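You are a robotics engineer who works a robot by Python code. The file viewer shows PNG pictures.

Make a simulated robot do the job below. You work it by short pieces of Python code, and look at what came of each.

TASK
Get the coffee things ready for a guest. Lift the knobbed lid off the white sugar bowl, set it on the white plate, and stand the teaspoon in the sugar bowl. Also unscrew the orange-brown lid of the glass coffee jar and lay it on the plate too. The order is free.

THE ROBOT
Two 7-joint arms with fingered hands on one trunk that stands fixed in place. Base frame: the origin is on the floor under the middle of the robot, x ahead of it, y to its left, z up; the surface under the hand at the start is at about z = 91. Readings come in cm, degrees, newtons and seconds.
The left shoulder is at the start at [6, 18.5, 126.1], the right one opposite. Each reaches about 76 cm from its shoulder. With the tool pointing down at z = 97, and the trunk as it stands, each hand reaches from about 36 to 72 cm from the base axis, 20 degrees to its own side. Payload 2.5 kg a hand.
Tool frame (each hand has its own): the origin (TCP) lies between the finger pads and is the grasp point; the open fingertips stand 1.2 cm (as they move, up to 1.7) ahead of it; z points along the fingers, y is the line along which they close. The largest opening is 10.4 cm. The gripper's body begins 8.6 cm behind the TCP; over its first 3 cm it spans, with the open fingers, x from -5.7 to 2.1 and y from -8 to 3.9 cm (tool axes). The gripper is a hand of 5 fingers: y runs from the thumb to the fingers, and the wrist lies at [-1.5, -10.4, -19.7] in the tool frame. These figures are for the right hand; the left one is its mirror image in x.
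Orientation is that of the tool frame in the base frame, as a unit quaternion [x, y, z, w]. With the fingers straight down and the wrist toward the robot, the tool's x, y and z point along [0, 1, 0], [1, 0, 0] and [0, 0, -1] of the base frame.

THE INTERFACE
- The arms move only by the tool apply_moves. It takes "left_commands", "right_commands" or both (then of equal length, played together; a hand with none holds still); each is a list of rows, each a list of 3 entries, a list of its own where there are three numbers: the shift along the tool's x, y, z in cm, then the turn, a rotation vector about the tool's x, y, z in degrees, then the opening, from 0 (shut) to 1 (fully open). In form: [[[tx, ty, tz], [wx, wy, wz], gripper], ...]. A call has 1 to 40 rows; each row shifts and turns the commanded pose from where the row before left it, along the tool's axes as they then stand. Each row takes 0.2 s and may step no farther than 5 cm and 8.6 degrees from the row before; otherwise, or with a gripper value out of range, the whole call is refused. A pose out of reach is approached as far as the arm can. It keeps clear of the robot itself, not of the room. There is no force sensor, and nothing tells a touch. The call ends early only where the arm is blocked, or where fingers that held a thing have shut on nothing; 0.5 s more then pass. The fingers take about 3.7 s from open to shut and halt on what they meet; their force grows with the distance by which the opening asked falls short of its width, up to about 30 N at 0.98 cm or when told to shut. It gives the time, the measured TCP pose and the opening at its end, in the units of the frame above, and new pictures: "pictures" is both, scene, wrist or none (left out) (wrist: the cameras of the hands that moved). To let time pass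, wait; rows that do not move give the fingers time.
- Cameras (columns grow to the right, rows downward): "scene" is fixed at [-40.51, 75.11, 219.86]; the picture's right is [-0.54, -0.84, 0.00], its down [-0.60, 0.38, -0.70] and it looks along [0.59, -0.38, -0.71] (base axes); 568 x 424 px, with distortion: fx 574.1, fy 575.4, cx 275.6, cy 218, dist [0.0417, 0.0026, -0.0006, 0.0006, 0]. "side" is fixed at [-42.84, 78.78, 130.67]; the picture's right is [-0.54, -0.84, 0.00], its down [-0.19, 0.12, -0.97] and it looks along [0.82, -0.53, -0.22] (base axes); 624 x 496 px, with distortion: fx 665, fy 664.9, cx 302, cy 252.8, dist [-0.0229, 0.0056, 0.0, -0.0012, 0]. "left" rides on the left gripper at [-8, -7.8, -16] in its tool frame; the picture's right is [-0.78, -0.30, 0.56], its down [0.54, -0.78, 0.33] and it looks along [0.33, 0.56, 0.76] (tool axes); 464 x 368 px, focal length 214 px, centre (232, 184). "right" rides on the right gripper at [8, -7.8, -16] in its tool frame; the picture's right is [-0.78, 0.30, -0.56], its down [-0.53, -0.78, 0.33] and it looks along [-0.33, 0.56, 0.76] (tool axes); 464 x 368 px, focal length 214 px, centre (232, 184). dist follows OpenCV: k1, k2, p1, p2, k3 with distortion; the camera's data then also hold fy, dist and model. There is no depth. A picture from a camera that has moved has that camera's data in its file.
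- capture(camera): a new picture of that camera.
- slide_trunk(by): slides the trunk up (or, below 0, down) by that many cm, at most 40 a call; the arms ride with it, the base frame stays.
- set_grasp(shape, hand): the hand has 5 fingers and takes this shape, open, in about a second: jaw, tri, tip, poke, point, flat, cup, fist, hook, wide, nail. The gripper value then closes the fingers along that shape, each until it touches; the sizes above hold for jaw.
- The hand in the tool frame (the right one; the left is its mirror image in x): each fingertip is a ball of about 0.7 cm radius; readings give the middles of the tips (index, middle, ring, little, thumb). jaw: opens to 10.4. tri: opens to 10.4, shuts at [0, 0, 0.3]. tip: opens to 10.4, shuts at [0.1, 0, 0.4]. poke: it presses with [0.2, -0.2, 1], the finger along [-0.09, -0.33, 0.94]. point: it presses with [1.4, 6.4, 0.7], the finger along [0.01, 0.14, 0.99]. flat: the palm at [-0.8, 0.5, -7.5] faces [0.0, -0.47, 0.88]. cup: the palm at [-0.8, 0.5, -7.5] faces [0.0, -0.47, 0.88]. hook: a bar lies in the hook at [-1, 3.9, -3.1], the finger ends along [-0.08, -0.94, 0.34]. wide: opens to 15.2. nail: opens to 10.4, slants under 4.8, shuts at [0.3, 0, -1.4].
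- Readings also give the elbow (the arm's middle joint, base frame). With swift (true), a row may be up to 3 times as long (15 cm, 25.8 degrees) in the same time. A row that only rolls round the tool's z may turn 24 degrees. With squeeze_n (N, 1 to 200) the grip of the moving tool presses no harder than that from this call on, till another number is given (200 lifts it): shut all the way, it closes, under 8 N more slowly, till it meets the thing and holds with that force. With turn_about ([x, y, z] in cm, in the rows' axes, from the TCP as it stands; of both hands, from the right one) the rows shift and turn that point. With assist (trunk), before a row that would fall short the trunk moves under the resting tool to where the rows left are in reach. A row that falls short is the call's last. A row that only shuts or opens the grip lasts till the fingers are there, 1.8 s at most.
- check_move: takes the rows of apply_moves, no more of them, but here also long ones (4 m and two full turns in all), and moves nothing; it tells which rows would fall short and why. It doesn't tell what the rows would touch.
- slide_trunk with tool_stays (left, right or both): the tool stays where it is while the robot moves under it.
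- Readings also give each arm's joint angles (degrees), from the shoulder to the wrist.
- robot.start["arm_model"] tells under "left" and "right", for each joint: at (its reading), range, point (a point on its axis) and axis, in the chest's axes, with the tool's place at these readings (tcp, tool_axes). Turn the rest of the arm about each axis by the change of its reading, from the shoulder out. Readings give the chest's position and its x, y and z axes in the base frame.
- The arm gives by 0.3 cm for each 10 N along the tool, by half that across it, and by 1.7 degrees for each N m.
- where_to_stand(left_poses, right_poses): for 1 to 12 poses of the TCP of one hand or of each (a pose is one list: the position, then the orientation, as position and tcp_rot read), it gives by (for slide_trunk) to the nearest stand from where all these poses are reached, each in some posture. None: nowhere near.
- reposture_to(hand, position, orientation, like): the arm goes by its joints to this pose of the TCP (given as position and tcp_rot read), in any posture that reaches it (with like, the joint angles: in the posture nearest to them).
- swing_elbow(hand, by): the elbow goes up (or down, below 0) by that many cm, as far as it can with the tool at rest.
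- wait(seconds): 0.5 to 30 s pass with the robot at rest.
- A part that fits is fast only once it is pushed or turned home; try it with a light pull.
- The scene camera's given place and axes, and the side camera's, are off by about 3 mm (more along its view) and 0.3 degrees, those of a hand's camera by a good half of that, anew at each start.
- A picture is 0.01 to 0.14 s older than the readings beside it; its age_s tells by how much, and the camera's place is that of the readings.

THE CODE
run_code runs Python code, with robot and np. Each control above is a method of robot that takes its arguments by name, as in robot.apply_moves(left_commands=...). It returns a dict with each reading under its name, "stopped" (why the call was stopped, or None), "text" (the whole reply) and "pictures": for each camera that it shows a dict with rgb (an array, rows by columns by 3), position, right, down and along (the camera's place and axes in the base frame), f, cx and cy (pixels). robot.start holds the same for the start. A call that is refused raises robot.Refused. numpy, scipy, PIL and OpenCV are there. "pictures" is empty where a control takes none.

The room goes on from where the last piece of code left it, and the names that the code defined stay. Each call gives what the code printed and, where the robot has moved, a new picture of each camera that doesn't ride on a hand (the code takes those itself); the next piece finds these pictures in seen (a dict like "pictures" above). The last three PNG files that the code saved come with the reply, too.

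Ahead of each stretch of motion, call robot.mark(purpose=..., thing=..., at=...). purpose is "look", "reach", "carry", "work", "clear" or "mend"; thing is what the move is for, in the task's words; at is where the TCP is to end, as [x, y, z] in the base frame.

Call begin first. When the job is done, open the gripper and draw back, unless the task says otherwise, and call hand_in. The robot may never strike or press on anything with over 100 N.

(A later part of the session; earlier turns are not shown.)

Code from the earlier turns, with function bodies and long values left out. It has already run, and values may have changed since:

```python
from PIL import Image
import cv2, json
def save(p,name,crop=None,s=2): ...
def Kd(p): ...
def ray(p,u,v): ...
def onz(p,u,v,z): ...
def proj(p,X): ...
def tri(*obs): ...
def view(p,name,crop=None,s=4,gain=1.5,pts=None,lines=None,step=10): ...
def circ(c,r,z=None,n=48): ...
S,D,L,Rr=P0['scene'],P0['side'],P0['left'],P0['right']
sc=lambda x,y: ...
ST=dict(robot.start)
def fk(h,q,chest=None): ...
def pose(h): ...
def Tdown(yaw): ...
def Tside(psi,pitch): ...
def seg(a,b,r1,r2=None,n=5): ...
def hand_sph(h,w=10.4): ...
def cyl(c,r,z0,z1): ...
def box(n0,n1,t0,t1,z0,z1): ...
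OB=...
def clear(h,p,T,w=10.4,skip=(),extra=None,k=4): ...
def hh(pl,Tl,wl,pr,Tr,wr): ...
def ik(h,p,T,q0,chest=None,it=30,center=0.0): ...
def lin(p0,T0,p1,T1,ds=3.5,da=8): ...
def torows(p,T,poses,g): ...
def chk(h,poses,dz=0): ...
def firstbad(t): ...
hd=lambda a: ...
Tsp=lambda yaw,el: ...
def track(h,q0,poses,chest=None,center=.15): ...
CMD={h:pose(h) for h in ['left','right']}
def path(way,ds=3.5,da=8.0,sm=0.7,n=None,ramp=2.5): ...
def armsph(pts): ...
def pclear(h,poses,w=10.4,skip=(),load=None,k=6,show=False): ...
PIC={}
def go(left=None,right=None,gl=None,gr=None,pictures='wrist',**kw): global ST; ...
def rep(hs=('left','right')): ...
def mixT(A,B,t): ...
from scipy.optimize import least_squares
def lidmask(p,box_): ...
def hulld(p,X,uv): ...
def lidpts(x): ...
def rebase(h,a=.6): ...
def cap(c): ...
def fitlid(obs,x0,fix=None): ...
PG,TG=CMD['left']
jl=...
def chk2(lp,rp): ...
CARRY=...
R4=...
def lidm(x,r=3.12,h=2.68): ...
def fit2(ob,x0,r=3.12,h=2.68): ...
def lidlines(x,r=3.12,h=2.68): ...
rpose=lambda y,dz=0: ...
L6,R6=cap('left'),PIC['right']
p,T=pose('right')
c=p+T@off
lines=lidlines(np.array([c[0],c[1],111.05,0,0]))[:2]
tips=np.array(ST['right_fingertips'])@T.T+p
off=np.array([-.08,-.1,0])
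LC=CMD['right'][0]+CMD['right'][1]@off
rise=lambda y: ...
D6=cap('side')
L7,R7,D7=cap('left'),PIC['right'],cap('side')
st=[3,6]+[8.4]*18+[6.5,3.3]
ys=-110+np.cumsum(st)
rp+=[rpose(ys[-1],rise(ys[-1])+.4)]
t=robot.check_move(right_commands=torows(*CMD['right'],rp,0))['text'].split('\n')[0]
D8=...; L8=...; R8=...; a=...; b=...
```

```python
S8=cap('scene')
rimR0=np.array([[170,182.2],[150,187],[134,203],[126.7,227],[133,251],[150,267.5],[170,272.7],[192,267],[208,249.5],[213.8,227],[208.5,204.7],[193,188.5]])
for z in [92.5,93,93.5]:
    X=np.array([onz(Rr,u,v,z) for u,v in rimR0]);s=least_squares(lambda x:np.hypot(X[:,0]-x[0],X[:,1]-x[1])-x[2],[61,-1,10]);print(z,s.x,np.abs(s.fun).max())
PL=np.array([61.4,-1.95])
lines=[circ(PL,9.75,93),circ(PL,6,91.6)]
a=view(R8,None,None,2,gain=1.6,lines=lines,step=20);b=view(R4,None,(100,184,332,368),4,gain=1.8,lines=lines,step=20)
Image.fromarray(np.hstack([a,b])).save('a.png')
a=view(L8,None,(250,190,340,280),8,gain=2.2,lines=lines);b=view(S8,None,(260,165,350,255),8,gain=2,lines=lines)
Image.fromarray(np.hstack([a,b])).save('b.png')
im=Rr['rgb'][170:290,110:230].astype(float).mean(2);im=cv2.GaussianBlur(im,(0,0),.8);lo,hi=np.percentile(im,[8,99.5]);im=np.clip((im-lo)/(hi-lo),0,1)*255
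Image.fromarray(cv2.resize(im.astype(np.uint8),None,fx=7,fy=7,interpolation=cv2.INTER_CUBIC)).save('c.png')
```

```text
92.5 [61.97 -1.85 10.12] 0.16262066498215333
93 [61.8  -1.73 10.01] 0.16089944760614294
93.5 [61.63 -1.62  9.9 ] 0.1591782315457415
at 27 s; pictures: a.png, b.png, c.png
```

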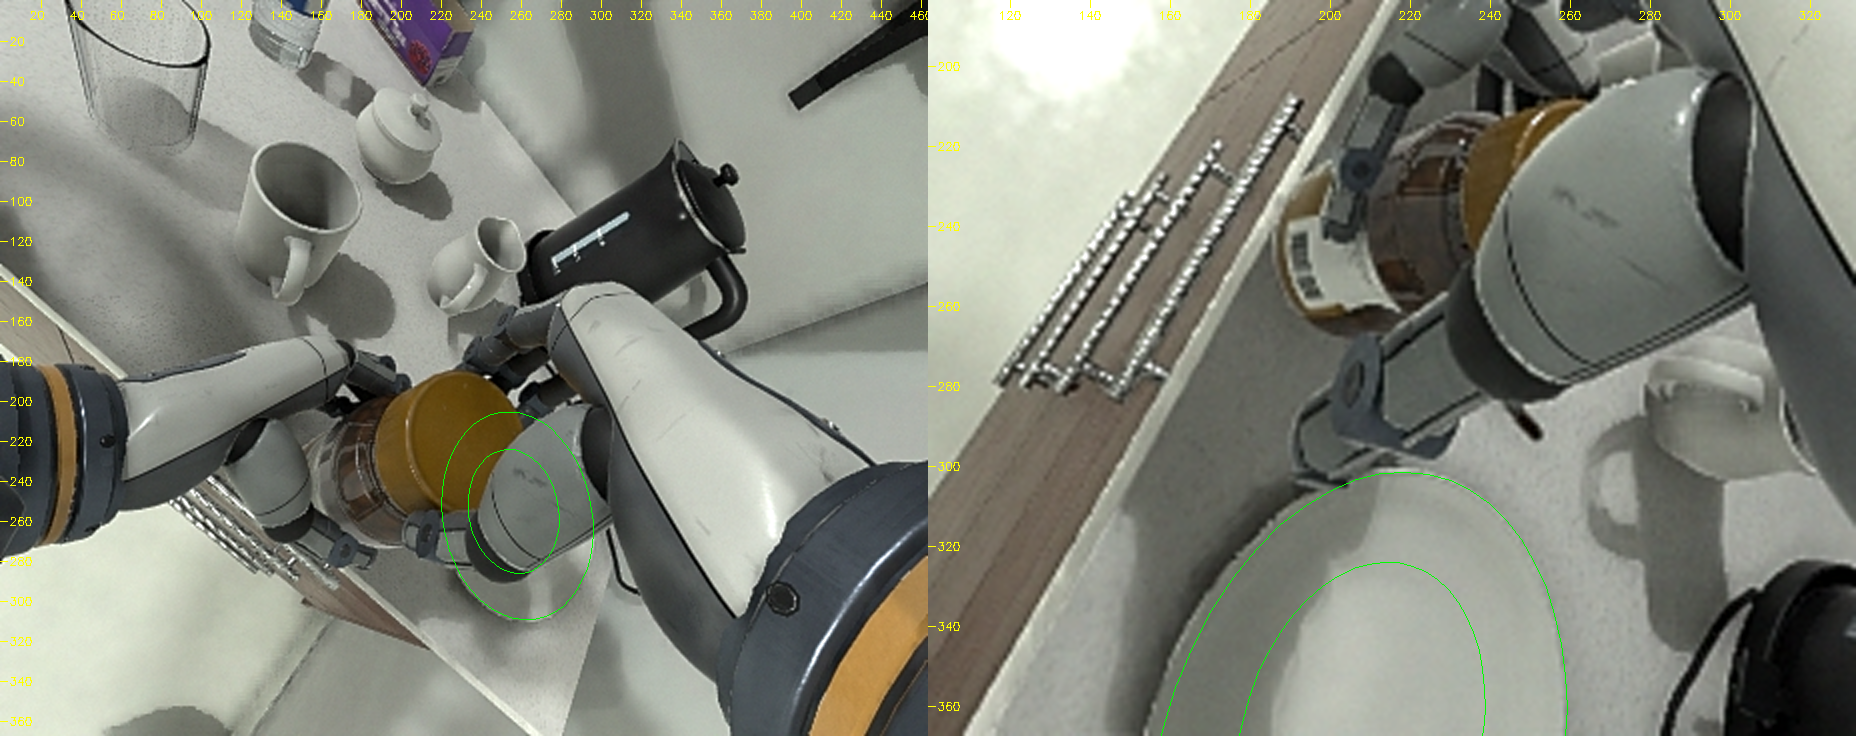

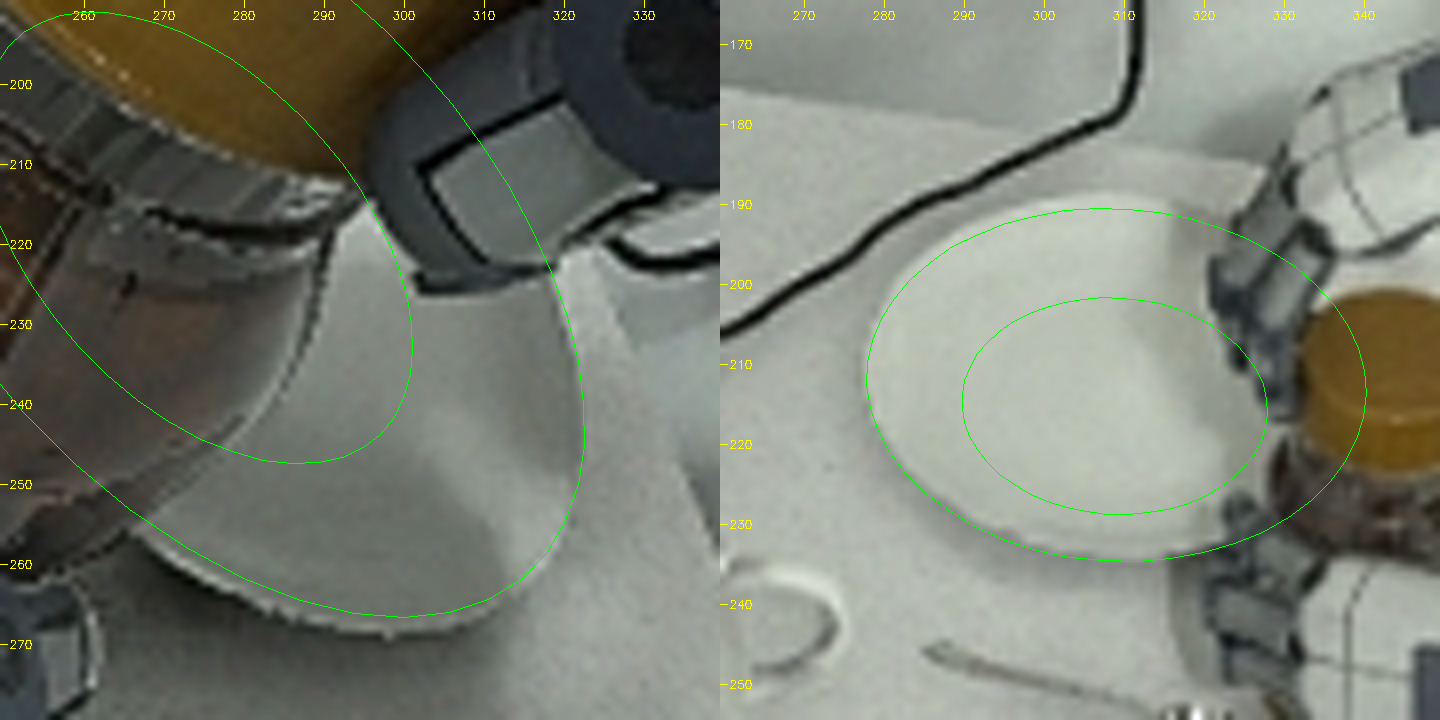

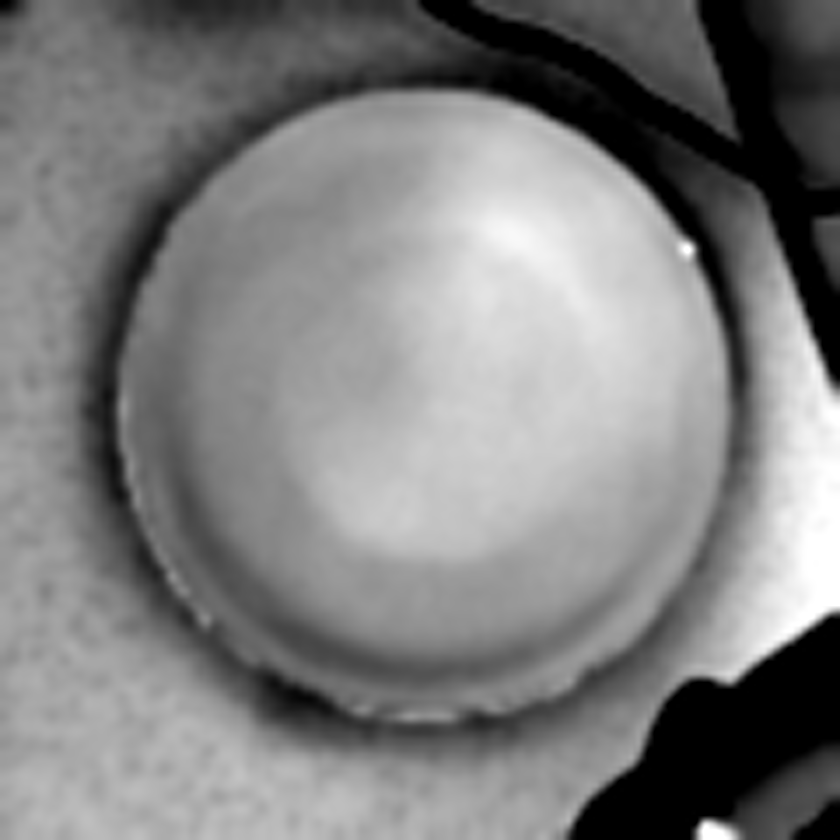

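```python
PL=np.array([61.6,-1.8]);OB['plate']=cyl(PL,10,91,92.0)
pl1=np.array([PL[0]+.2,PL[1]-4.0,93.65]);T1=Tdown(10)
p,T=CMD['right']
robot.mark(purpose='carry',thing='orange-brown lid of the coffee jar',at=[float(v) for v in pl1])
r=go(right=[(p+[0,0,.7],T)],pictures=None);rep(['left'])
e=pose('right')[0][2]-CMD['right'][0][2];el=pose('left')[0][2]-CMD['left'][0][2]
D9=cap('side')
sh=cv2.phaseCorrelate(D8['rgb'][290:322,380:420].astype(np.float32).mean(2),D9['rgb'][290:322,380:420].astype(np.float32).mean(2))[0]
top=lambda P:lidmask(P,(388,195,432,240))[:,1].mean()
print(e,el,sh,top(D8),top(D9))
p,T=CMD['right']
rp=path([(p,T),(p+[0,0,4],T),((49,-1.5,115),Tdown(44)),((59,-5,107),Tdown(17)),(pl1+[0,0,6],T1),(pl1+[0,0,2.2],T1)],sm=.6,ds=3)
OB['jar']=cyl(LC,3.0,95,110.9)
ll=[[2.8*np.cos(a),2.8*np.sin(a),1.25,.35] for a in np.arange(0,6.28,.5)]
pclear('right',rp,w=6.2,load=ll);print([np.round(x[0],1).tolist() for x in rp[:5]]);del OB['jar']
print([float(hh(*CMD['left'],7.2,*b,6.2)[0]) for b in rp])
t=robot.check_move(right_commands=torows(*CMD['right'],rp,0))['text'].split('\n')[0];print(t)
a=view(D8,None,(350,170,490,330),5,gain=2);b=view(D9,None,(350,170,490,330),5,gain=2)
Image.fromarray(np.hstack([a,b])).save('b.png')
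```

```text
right at [ 42.03   1.13 111.33] err [ 0.01 -0.01  0.07] rot err [ 0.11 -0.03 -0.27] w 4.84 
  q [107.5, 35.8, -100.8, 109.5, -86.3, 49.0, -164.0] elbow [28.15, -32.71, 133.0] 
  tips [[0.65, 3.53, 0.45], [-1.06, 3.38, 0.4], [-2.79, 2.62, 0.0], [-4.28, 2.96, -1.26], [0.06, -3.78, 0.2]]
clock 27.8 chest [0.08, -0.05, 126.21]
left at [ 42.65   0.69 102.53] err [-0.04  0.09  0.03] rot err [ 0.1   0.19 -0.09] w 6.95 
  q [11.7, 14.4, -62.0, 123.2, -48.7, -89.2, 137.4] elbow [12.19, 23.35, 100.41] 
  tips [[-0.5, 4.61, 0.62], [1.26, 3.86, 0.51], [2.83, 4.15, 0.02], [4.22, 4.11, -1.21], [0.12, -4.05, 0.31]]
clock 27.8 chest [0.08, -0.05, 126.21]
0.06888888888889255 0.030000000000001137 (-0.14677807066651738, -0.1030801367009353) 223.45192307692307 219.3016304347826
14 rows; end q [  84.   17. -104.   60. -115.   45. -132.] max err 0.01 [(-0.1, 'jar', 'arm/load', 0), (2.3, 'plate', 'arm/load', 13), (3.3, 'counter', 'arm/load', 13), (5.2, 'sidewall', 'finger', 12), (14.4, 'spoon', 'arm/load', 13), (16.2, 'mugh', 'arm/load', 0)]
[[42.1, 1.1, 112.4], [42.7, 0.9, 114.5], [45.2, -0.0, 115.1], [47.8, -1.0, 114.9], [50.2, -1.9, 113.9]]
[5.3, 7.5, 9.6, 11.1, 11.7, 11.6, 11.9, 12.4, 13.1, 13.7, 14.0, 12.1, 10.4, 9.5]
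every row is in reach
at 28 s; pictures: scene, side, b.png
```

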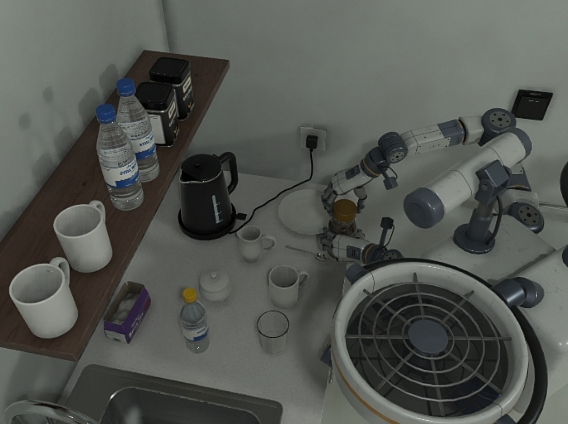

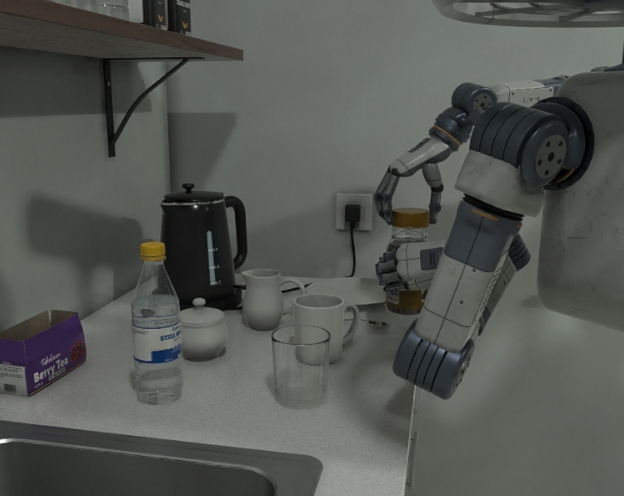

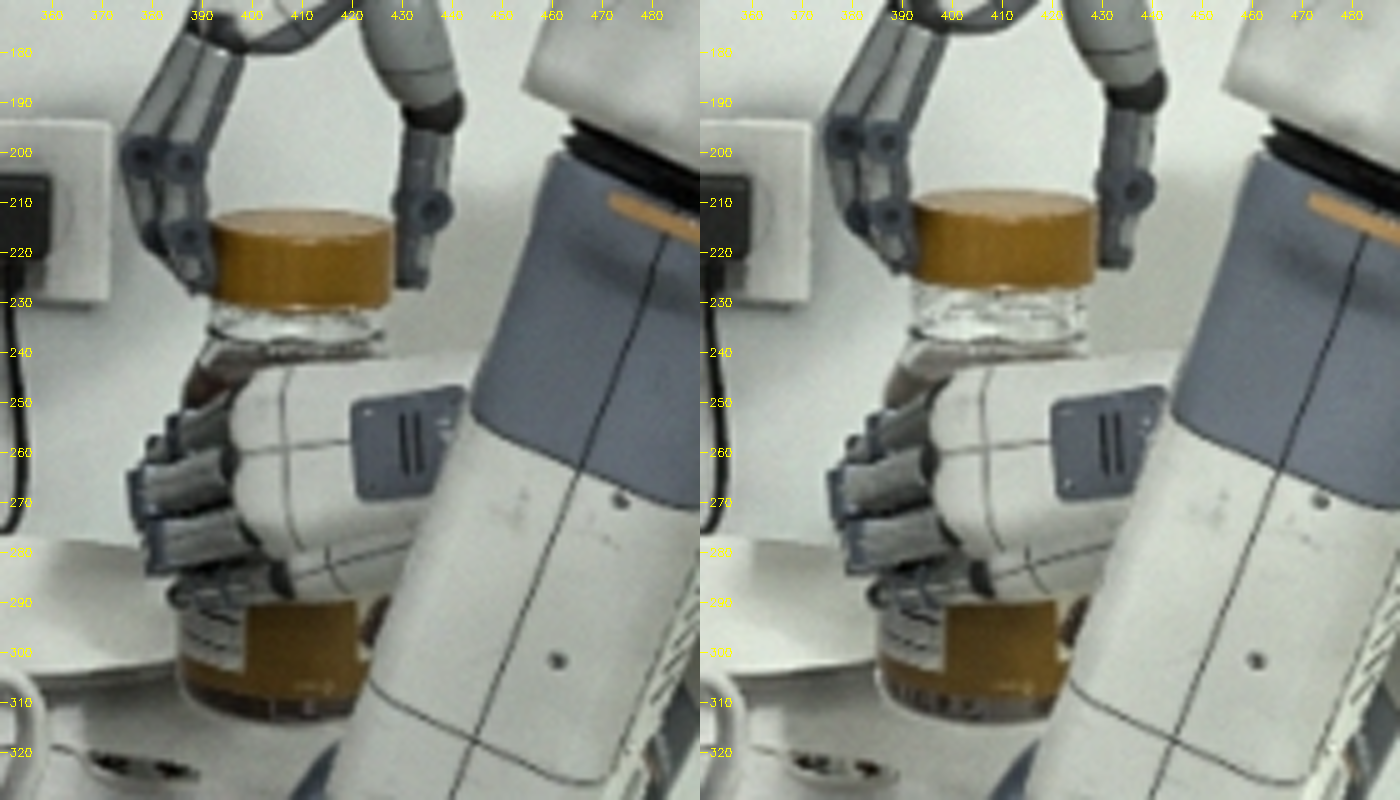

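```python
pg_=tri((S,312,141),(D,352,213));print('plug',pg_);OB['plug']=cyl(pg_[0],4,91,pg_[0][2]+4)
p,T=CMD['right']
rp=path([(p,T),(p+[0,0,4.5],T),((49,-1.5,115),Tdown(44)),((59,-5,107),Tdown(17)),(pl1+[0,0,6],T1),(pl1+[0,0,.7],T1)],sm=.6,ds=3,ramp=3.2)
pclear('right',rp,w=6.2,load=ll)
r=go(right=rp)
R9,L9,D9,S9=PIC['right'],cap('left'),cap('side'),cap('scene')
lines=[circ(PL,10,93),circ(PL,5.3,91.6)]
a=view(R9,None,(60,90,330,330),3.75,gain=1.8,lines=lines,step=20);b=view(L9,None,(250,190,350,290),9,gain=2.2)
Image.fromarray(np.hstack([a,b])).save('a.png')
a=view(D9,None,(300,240,420,330),8,gain=2);b=view(S9,None,(260,165,350,255),8,gain=2)
Image.fromarray(np.hstack([a,b])).save('b.png')
```

```text
plug (array([ 77.31, -13.18, 105.61]), [0.28, 0.28])
15 rows; end q [  82.   17. -104.   58. -116.   43. -132.] max err 0.01 [(0.8, 'plate', 'arm/load', 14), (1.8, 'counter', 'arm/load', 14), (5.2, 'sidewall', 'finger', 12), (6.2, 'plug', 'finger', 12), (14.3, 'spoon', 'arm/load', 14), (16.0, 'mugh', 'arm/load', 0)]
right at [61.84 -5.8  94.44] err [0.04 0.   0.09] rot err [ 0.09 -0.07 -0.18] w 4.84 
  q [87.0, 15.0, -114.2, 58.4, -109.6, 38.6, -128.7] elbow [32.48, -23.9, 123.58] 
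  tips [[0.65, 3.53, 0.45], [-1.06, 3.38, 0.4], [-2.79, 2.62, 0.0], [-4.28, 2.96, -1.26], [0.06, -3.78, 0.2]]
clock 31.2 chest [0.03, -0.11, 126.03]
at 31 s; pictures: scene, side, a.png, b.png
```

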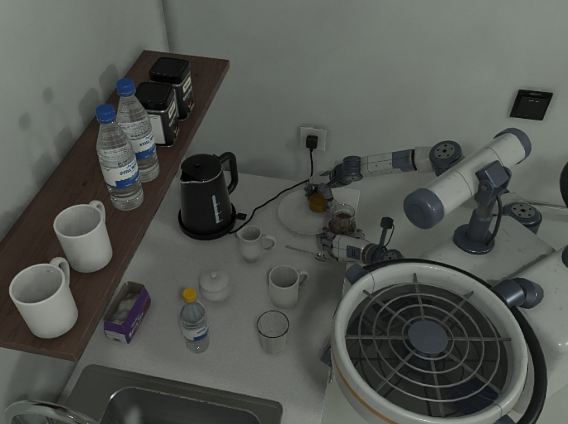

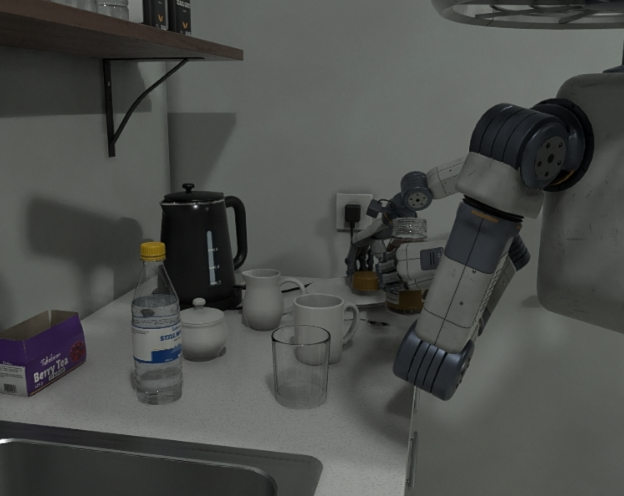

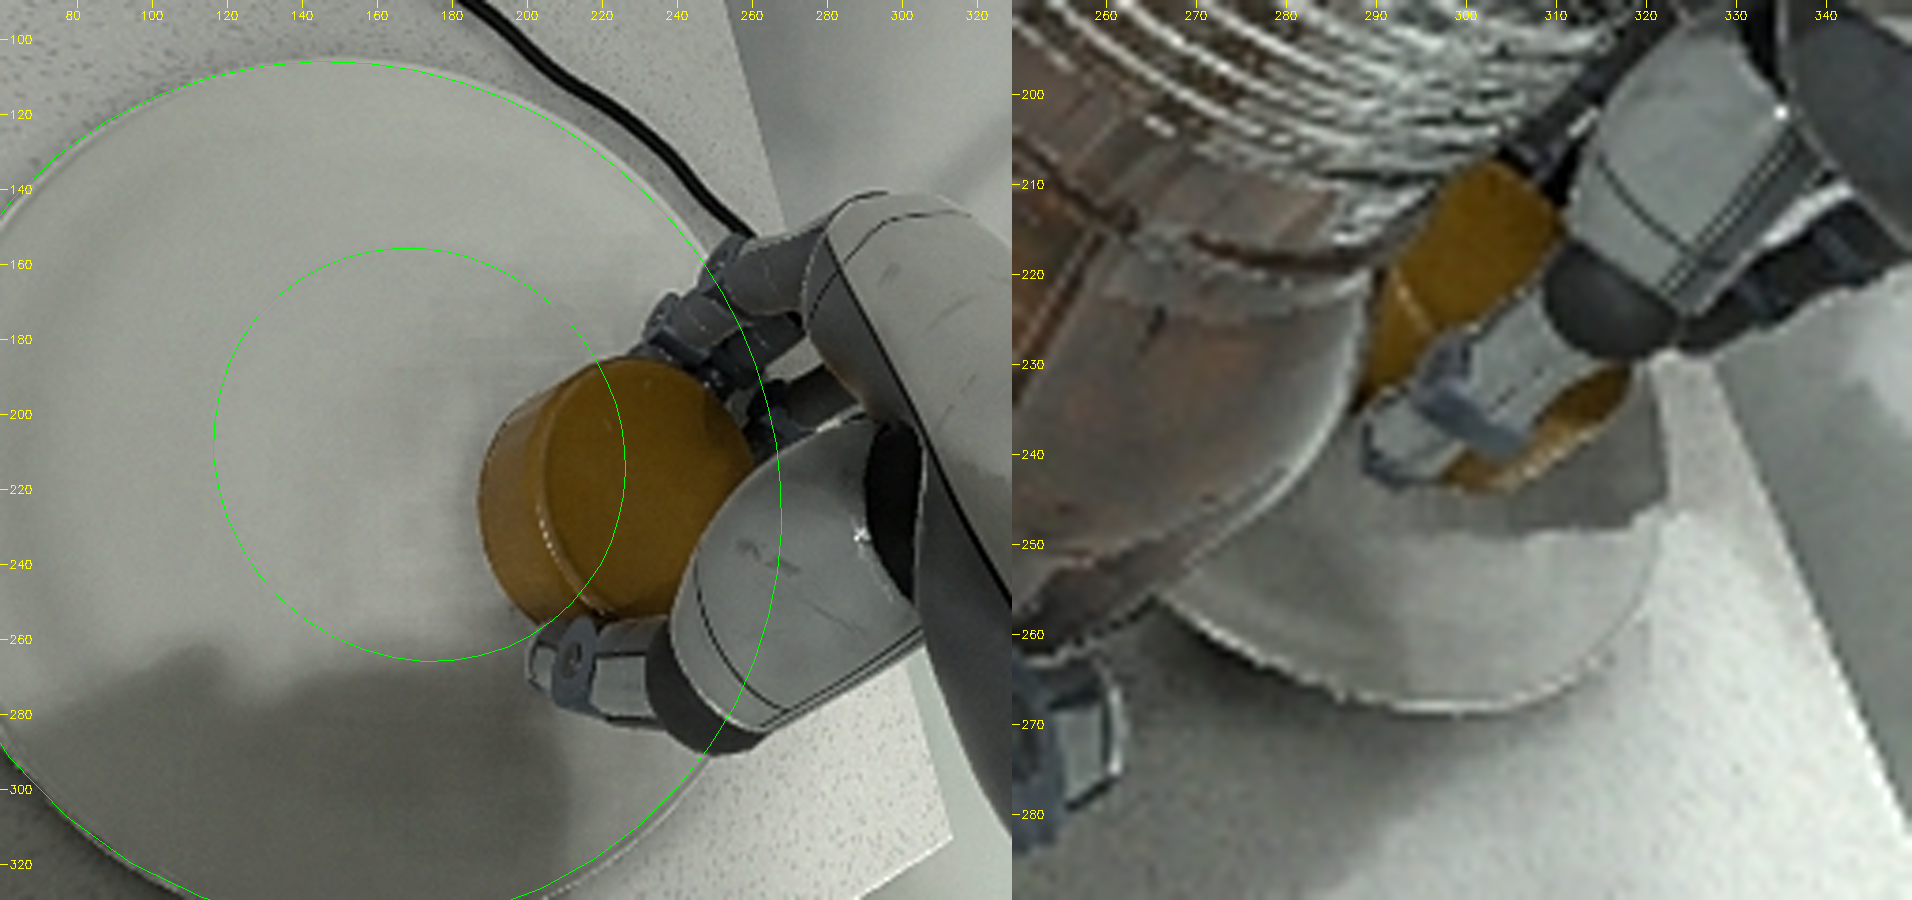

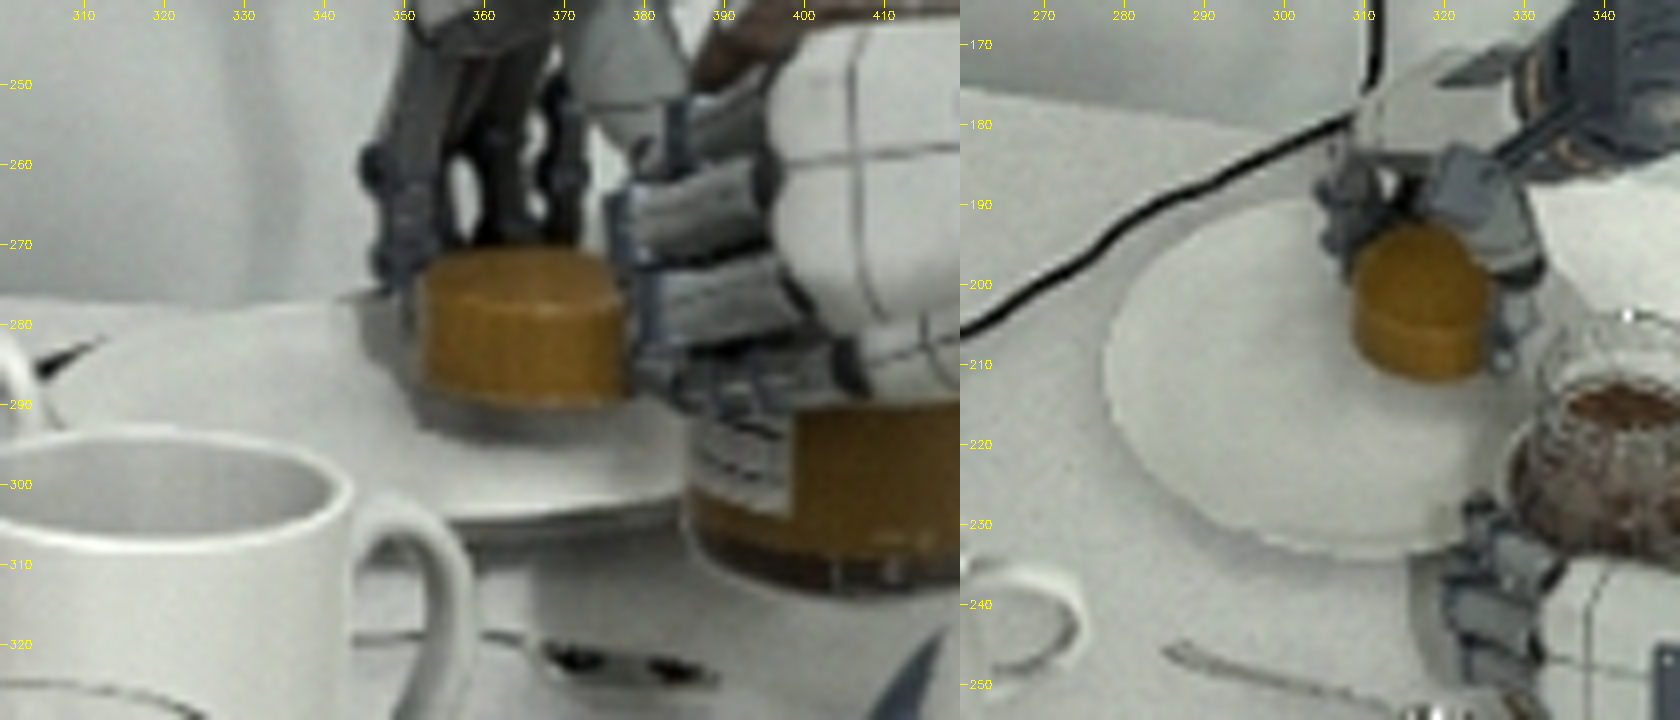

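```python
r=go(right=[(pl1+[0,0,.3],T1),(pl1+[0,0,0],T1),(pl1+[0,0,-.2],T1)])
R10,L10,D10=PIC['right'],cap('left'),cap('side')
a=view(R9,None,(160,160,290,290),6,gain=1.8,step=20);b=view(R10,None,(160,160,290,290),6,gain=1.8,step=20)
Image.fromarray(np.hstack([a,b])).save('a.png')
a=view(D10,None,(300,240,420,330),8,gain=2);b=view(L10,None,(250,190,340,280),8,gain=2.2)
Image.fromarray(np.hstack([a,b])).save('b.png')
```

```text
right at [61.89 -5.72 93.56] err [0.09 0.08 0.11] rot err [ 0.09 -0.07 -0.18] w 4.84 
  q [85.7, 14.4, -114.4, 57.2, -110.1, 37.6, -128.6] elbow [32.37, -23.45, 123.25] 
  tips [[0.65, 3.53, 0.45], [-1.06, 3.38, 0.4], [-2.79, 2.62, 0.0], [-4.28, 2.96, -1.26], [0.06, -3.78, 0.2]]
clock 32.1 chest [0.03, -0.11, 126.03]
at 32 s; pictures: scene, side, a.png, b.png
```

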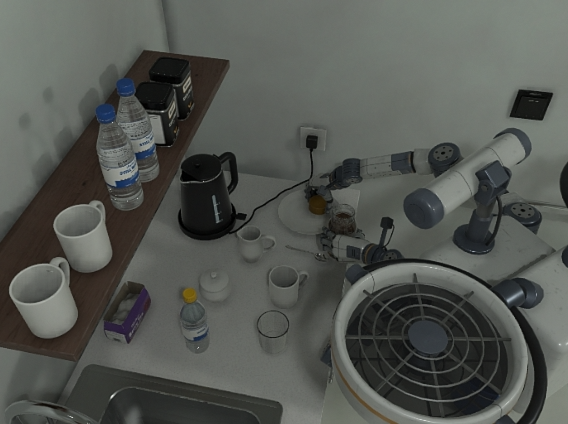

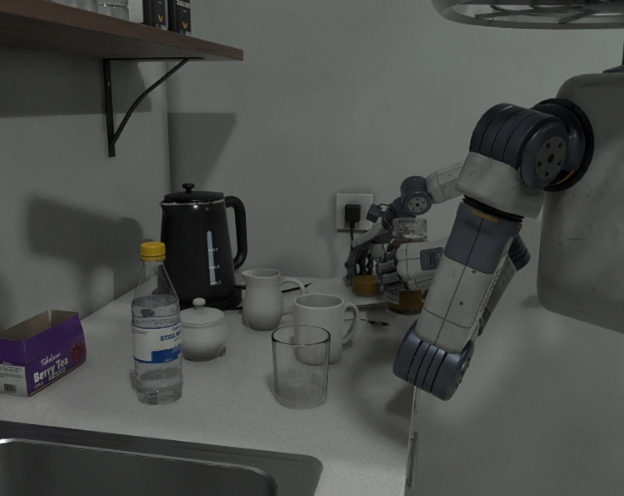

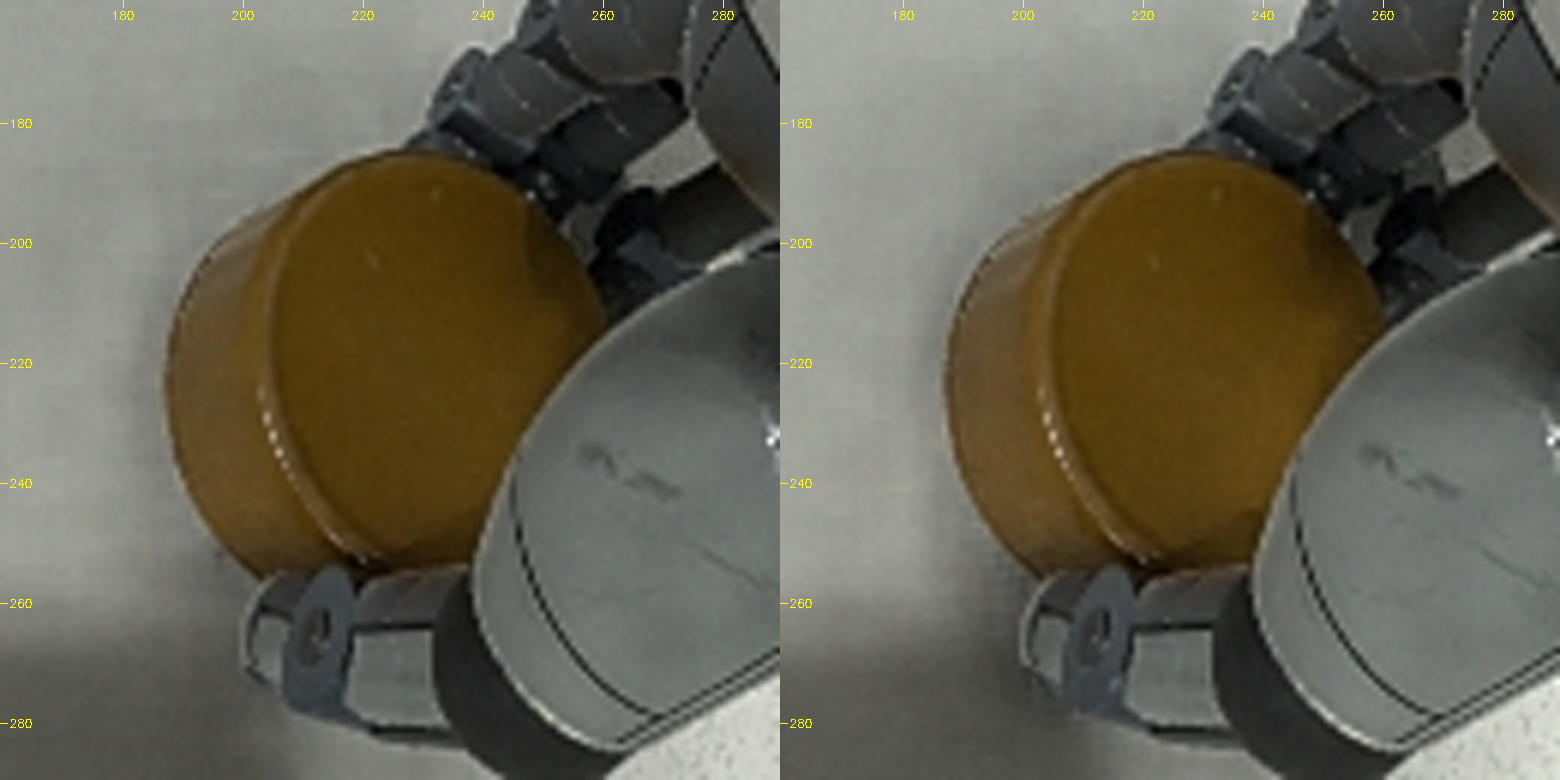

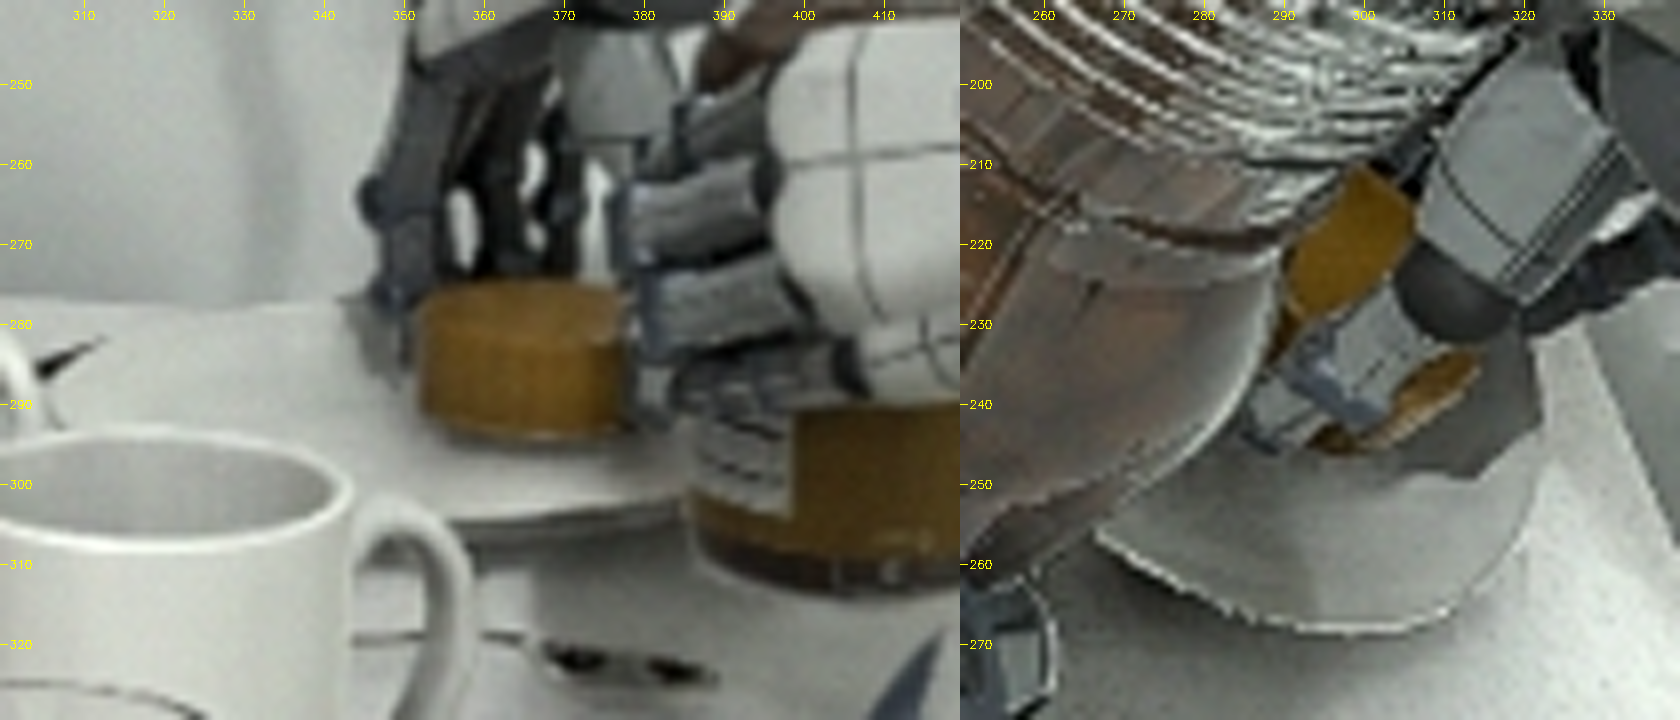

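```python
pd=(pl1+[0,0,-.35],T1)
r=go(right=[pd],pictures=None)
RR=(np.array([44,-18,108.]),Tdown(30))
rp=path([pd,(pd[0]+[0,0,6.5],T1),((54,-13,106),Tdown(18)),RR],sm=.7,ds=3.2)
OB['jar']=cyl(LC,3.9,95,110.9);OB['jlid']=cyl(pl1,3.15,91,94.8)
pclear('right',rp,w=8.2);del OB['jar']
print([float(hh(*CMD['left'],7.2,*b,8.2)[0]) for b in rp])
t=robot.check_move(right_commands=torows(*CMD['right'],rp,.8))['text'].split('\n')[0];print(t)
if t.startswith('every'):
    robot.mark(purpose='clear',thing='orange-brown lid of the coffee jar',at=[float(v) for v in RR[0]])
    r=go(right=[pd]+rp,gr=.78)
    R11=PIC['right']
    view(R11,'a.png',None,2.5,gain=1.8,step=20)
    a=view(cap('side'),None,(300,240,420,330),8,gain=2);b=view(cap('left'),None,(250,190,340,280),8,gain=2.2)
    Image.fromarray(np.hstack([a,b])).save('b.png')
```

```text
right at [61.85 -5.67 93.29] err [ 0.05  0.13 -0.01] rot err [ 0.18 -0.15 -0.18] w 4.84 
  q [85.5, 14.3, -114.4, 56.9, -110.1, 37.5, -128.6] elbow [32.26, -23.66, 122.87] 
  tips [[0.65, 3.53, 0.45], [-1.06, 3.38, 0.4], [-2.79, 2.62, 0.0], [-4.28, 2.96, -1.26], [0.06, -3.78, 0.2]]
clock 32.6 chest [0.03, -0.11, 126.03]
11 rows; end q [  99.   69.  -96.  119. -101.   56. -156.] max err 0.01 [(1.0, 'jlid', 'thumb', 0), (1.5, 'plate', 'finger', 0), (2.5, 'counter', 'finger', 0), (3.9, 'jar', 'cam', 0), (4.7, 'sidewall', 'finger', 0), (5.3, 'plug', 'finger', 0)]
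[8.4, 10.4, 12.7, 13.6, 13.0, 12.9, 12.4, 11.5, 11.3, 11.8, 12.3]
every row is in reach
right at [ 43.8  -17.95 108.04] err [-0.2   0.05  0.04] rot err [ 0.04 -0.16 -0.1 ] w 8.32 
  q [113.1, 67.8, -114.0, 119.5, -99.3, 49.2, -153.8] elbow [17.29, -42.91, 130.56] 
  tips [[0.62, 4.75, 0.4], [-1.12, 4.76, 0.34], [-2.82, 4.8, 0.09], [-4.31, 4.71, -1.42], [-0.03, -4.91, 0.34]]
clock 36.1 chest [-0.03, 0.0, 126.34]
at 36 s; pictures: scene, side, a.png, b.png
```

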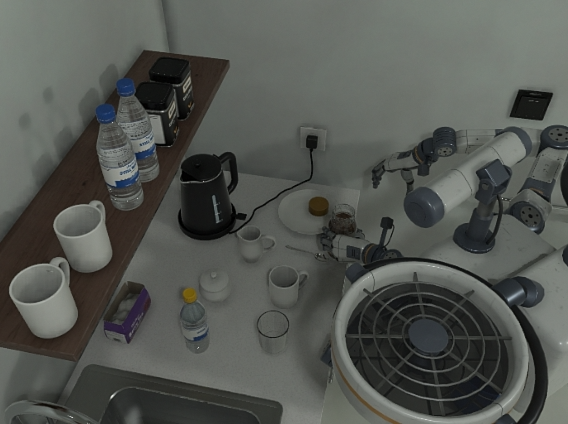

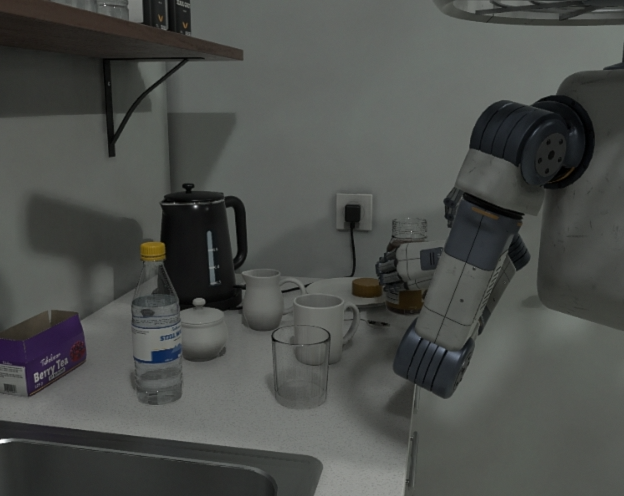

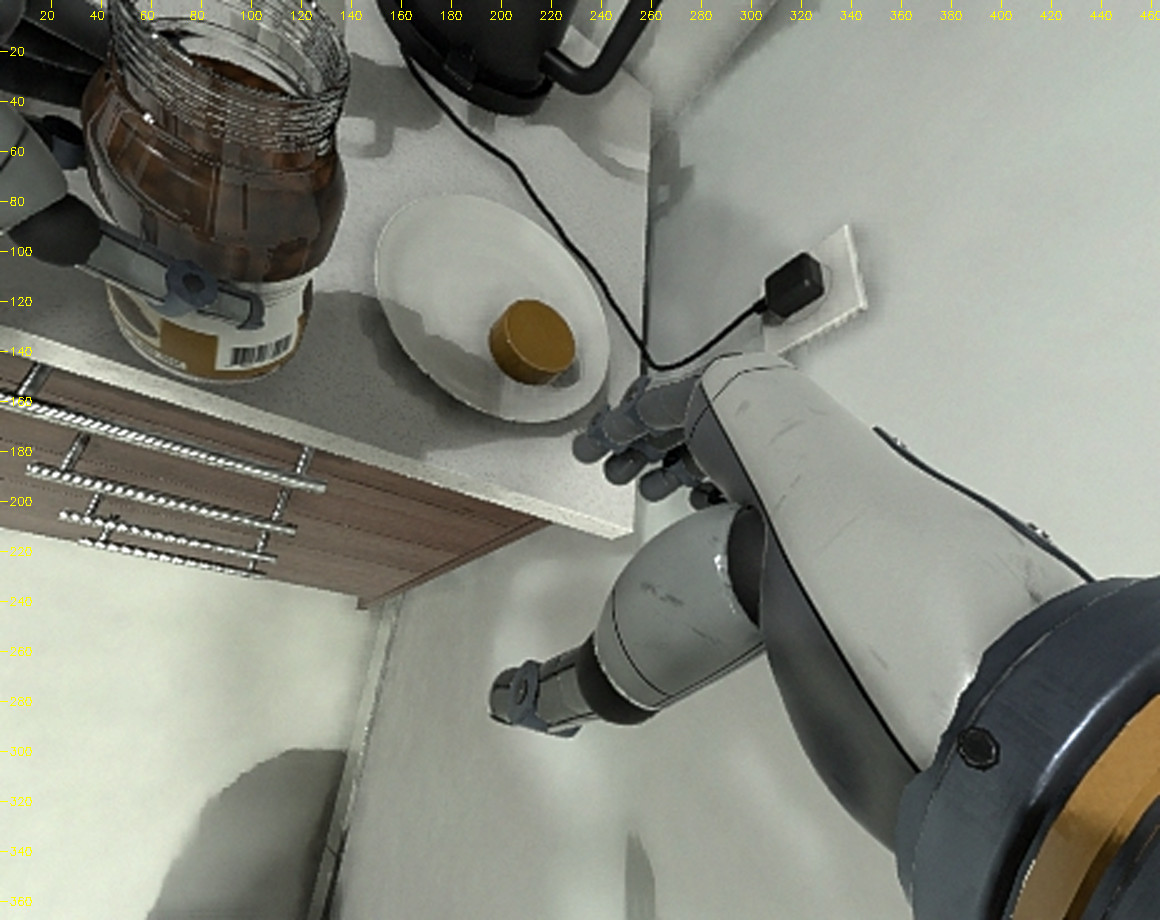

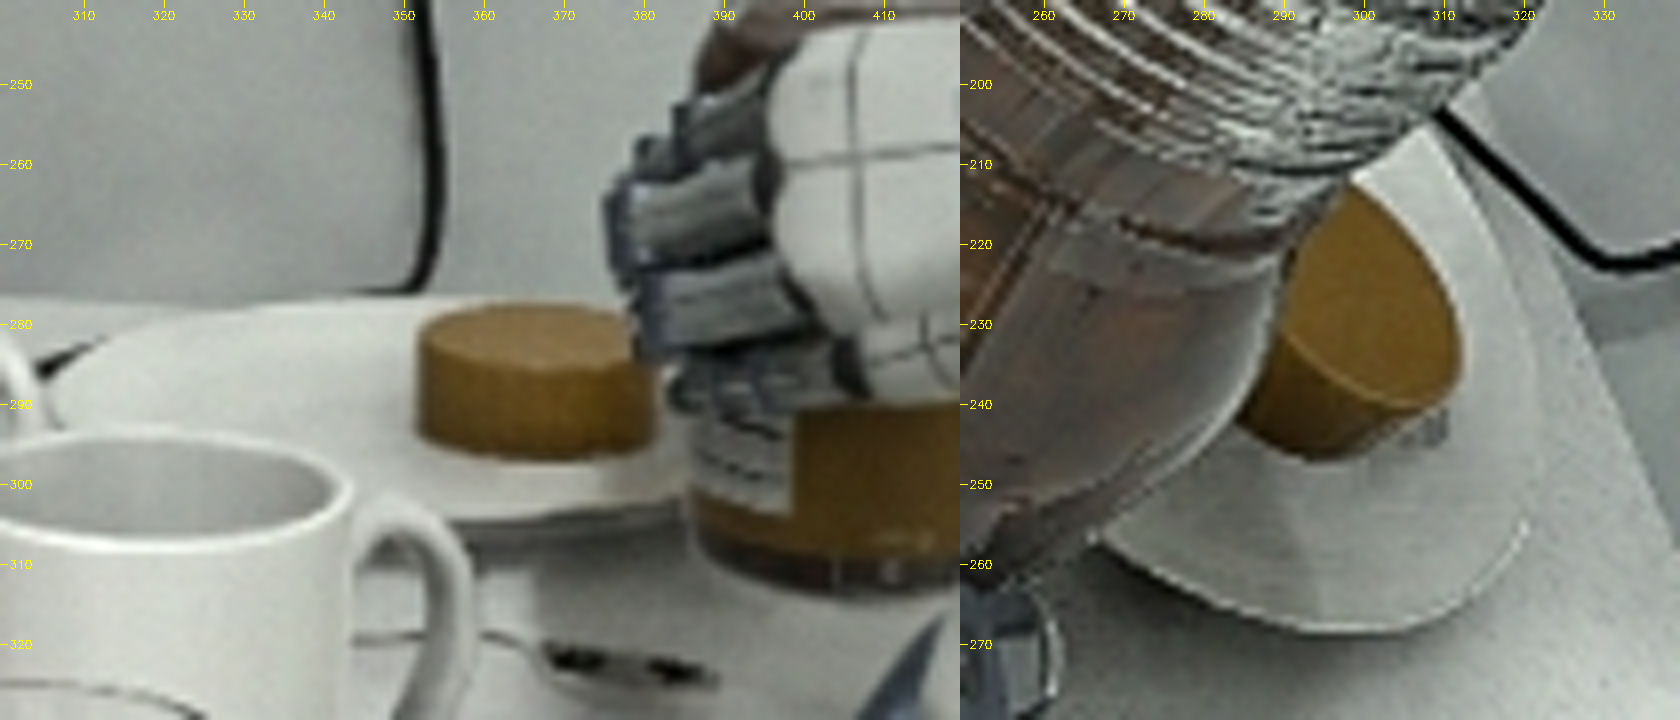

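```python
pb=PG+[-.05,-.25,0]
lp=path([CMD['left']]+CARRY[::-1][:-1]+[(pb+[0,0,4.5],TG),(pb+[0,0,.55],TG)],sm=.8,ds=3.0,ramp=3.2)
pclear('left',lp,w=7.4,load=jl,k=10)
t=robot.check_move(left_commands=torows(*CMD['left'],lp+[(pb,TG)],0))['text'].split('\n')[0];print(t)
if t.startswith('every'):
    robot.mark(purpose='carry',thing='glass coffee jar',at=[float(v) for v in pb])
    r=go(left=lp)
    L12,D12,S12,R12=PIC['left'],cap('side'),cap('scene'),cap('right')
    a=view(D,None,(40,220,240,364),5,gain=2);b=view(D12,None,(40,220,240,364),5,gain=2)
    Image.fromarray(np.hstack([a,b])).save('a.png')
    a=view(L12,None,None,2,gain=2,step=20);b=view(R12,None,None,2,gain=1.8,step=20)
    Image.fromarray(np.hstack([a,b])).save('b.png')
```

```text
25 rows; end q [ 54.  15.   6.  26. -67. -43. 156.] max err 0.02 [(0.5, 'counter', 'arm/load', 24), (2.1, 'knob', 'cuff', 24), (2.1, 'tea', 'finger', 24), (2.9, 'bowl', 'palm', 24), (3.0, 'glass', 'arm/load', 16), (3.0, 'spoon', 'arm/load', 0), (3.2, 'dome', 'cuff', 24), (4.6, 'jug', 'arm/load', 8), (4.9, 'jugh', 'arm/load', 7), (5.0, 'wall', 'arm/load', 23)]
every row is in reach
left at [66.18 49.05 99.44] err [-0.07  0.08 -0.01] rot err [ 0.13 -0.04 -0.27] w 7.22 
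  q [52.8, 21.8, -20.9, 29.8, -41.9, -49.6, 159.5] elbow [27.5, 27.84, 112.37] 
  tips [[-0.51, 4.59, 0.58], [1.16, 4.03, 0.49], [2.84, 4.07, 0.1], [4.22, 4.11, -1.21], [-0.06, -4.1, 0.3]]
clock 41.5 chest [0.05, -0.01, 126.1]
at 41 s; pictures: scene, side, a.png, b.png
```

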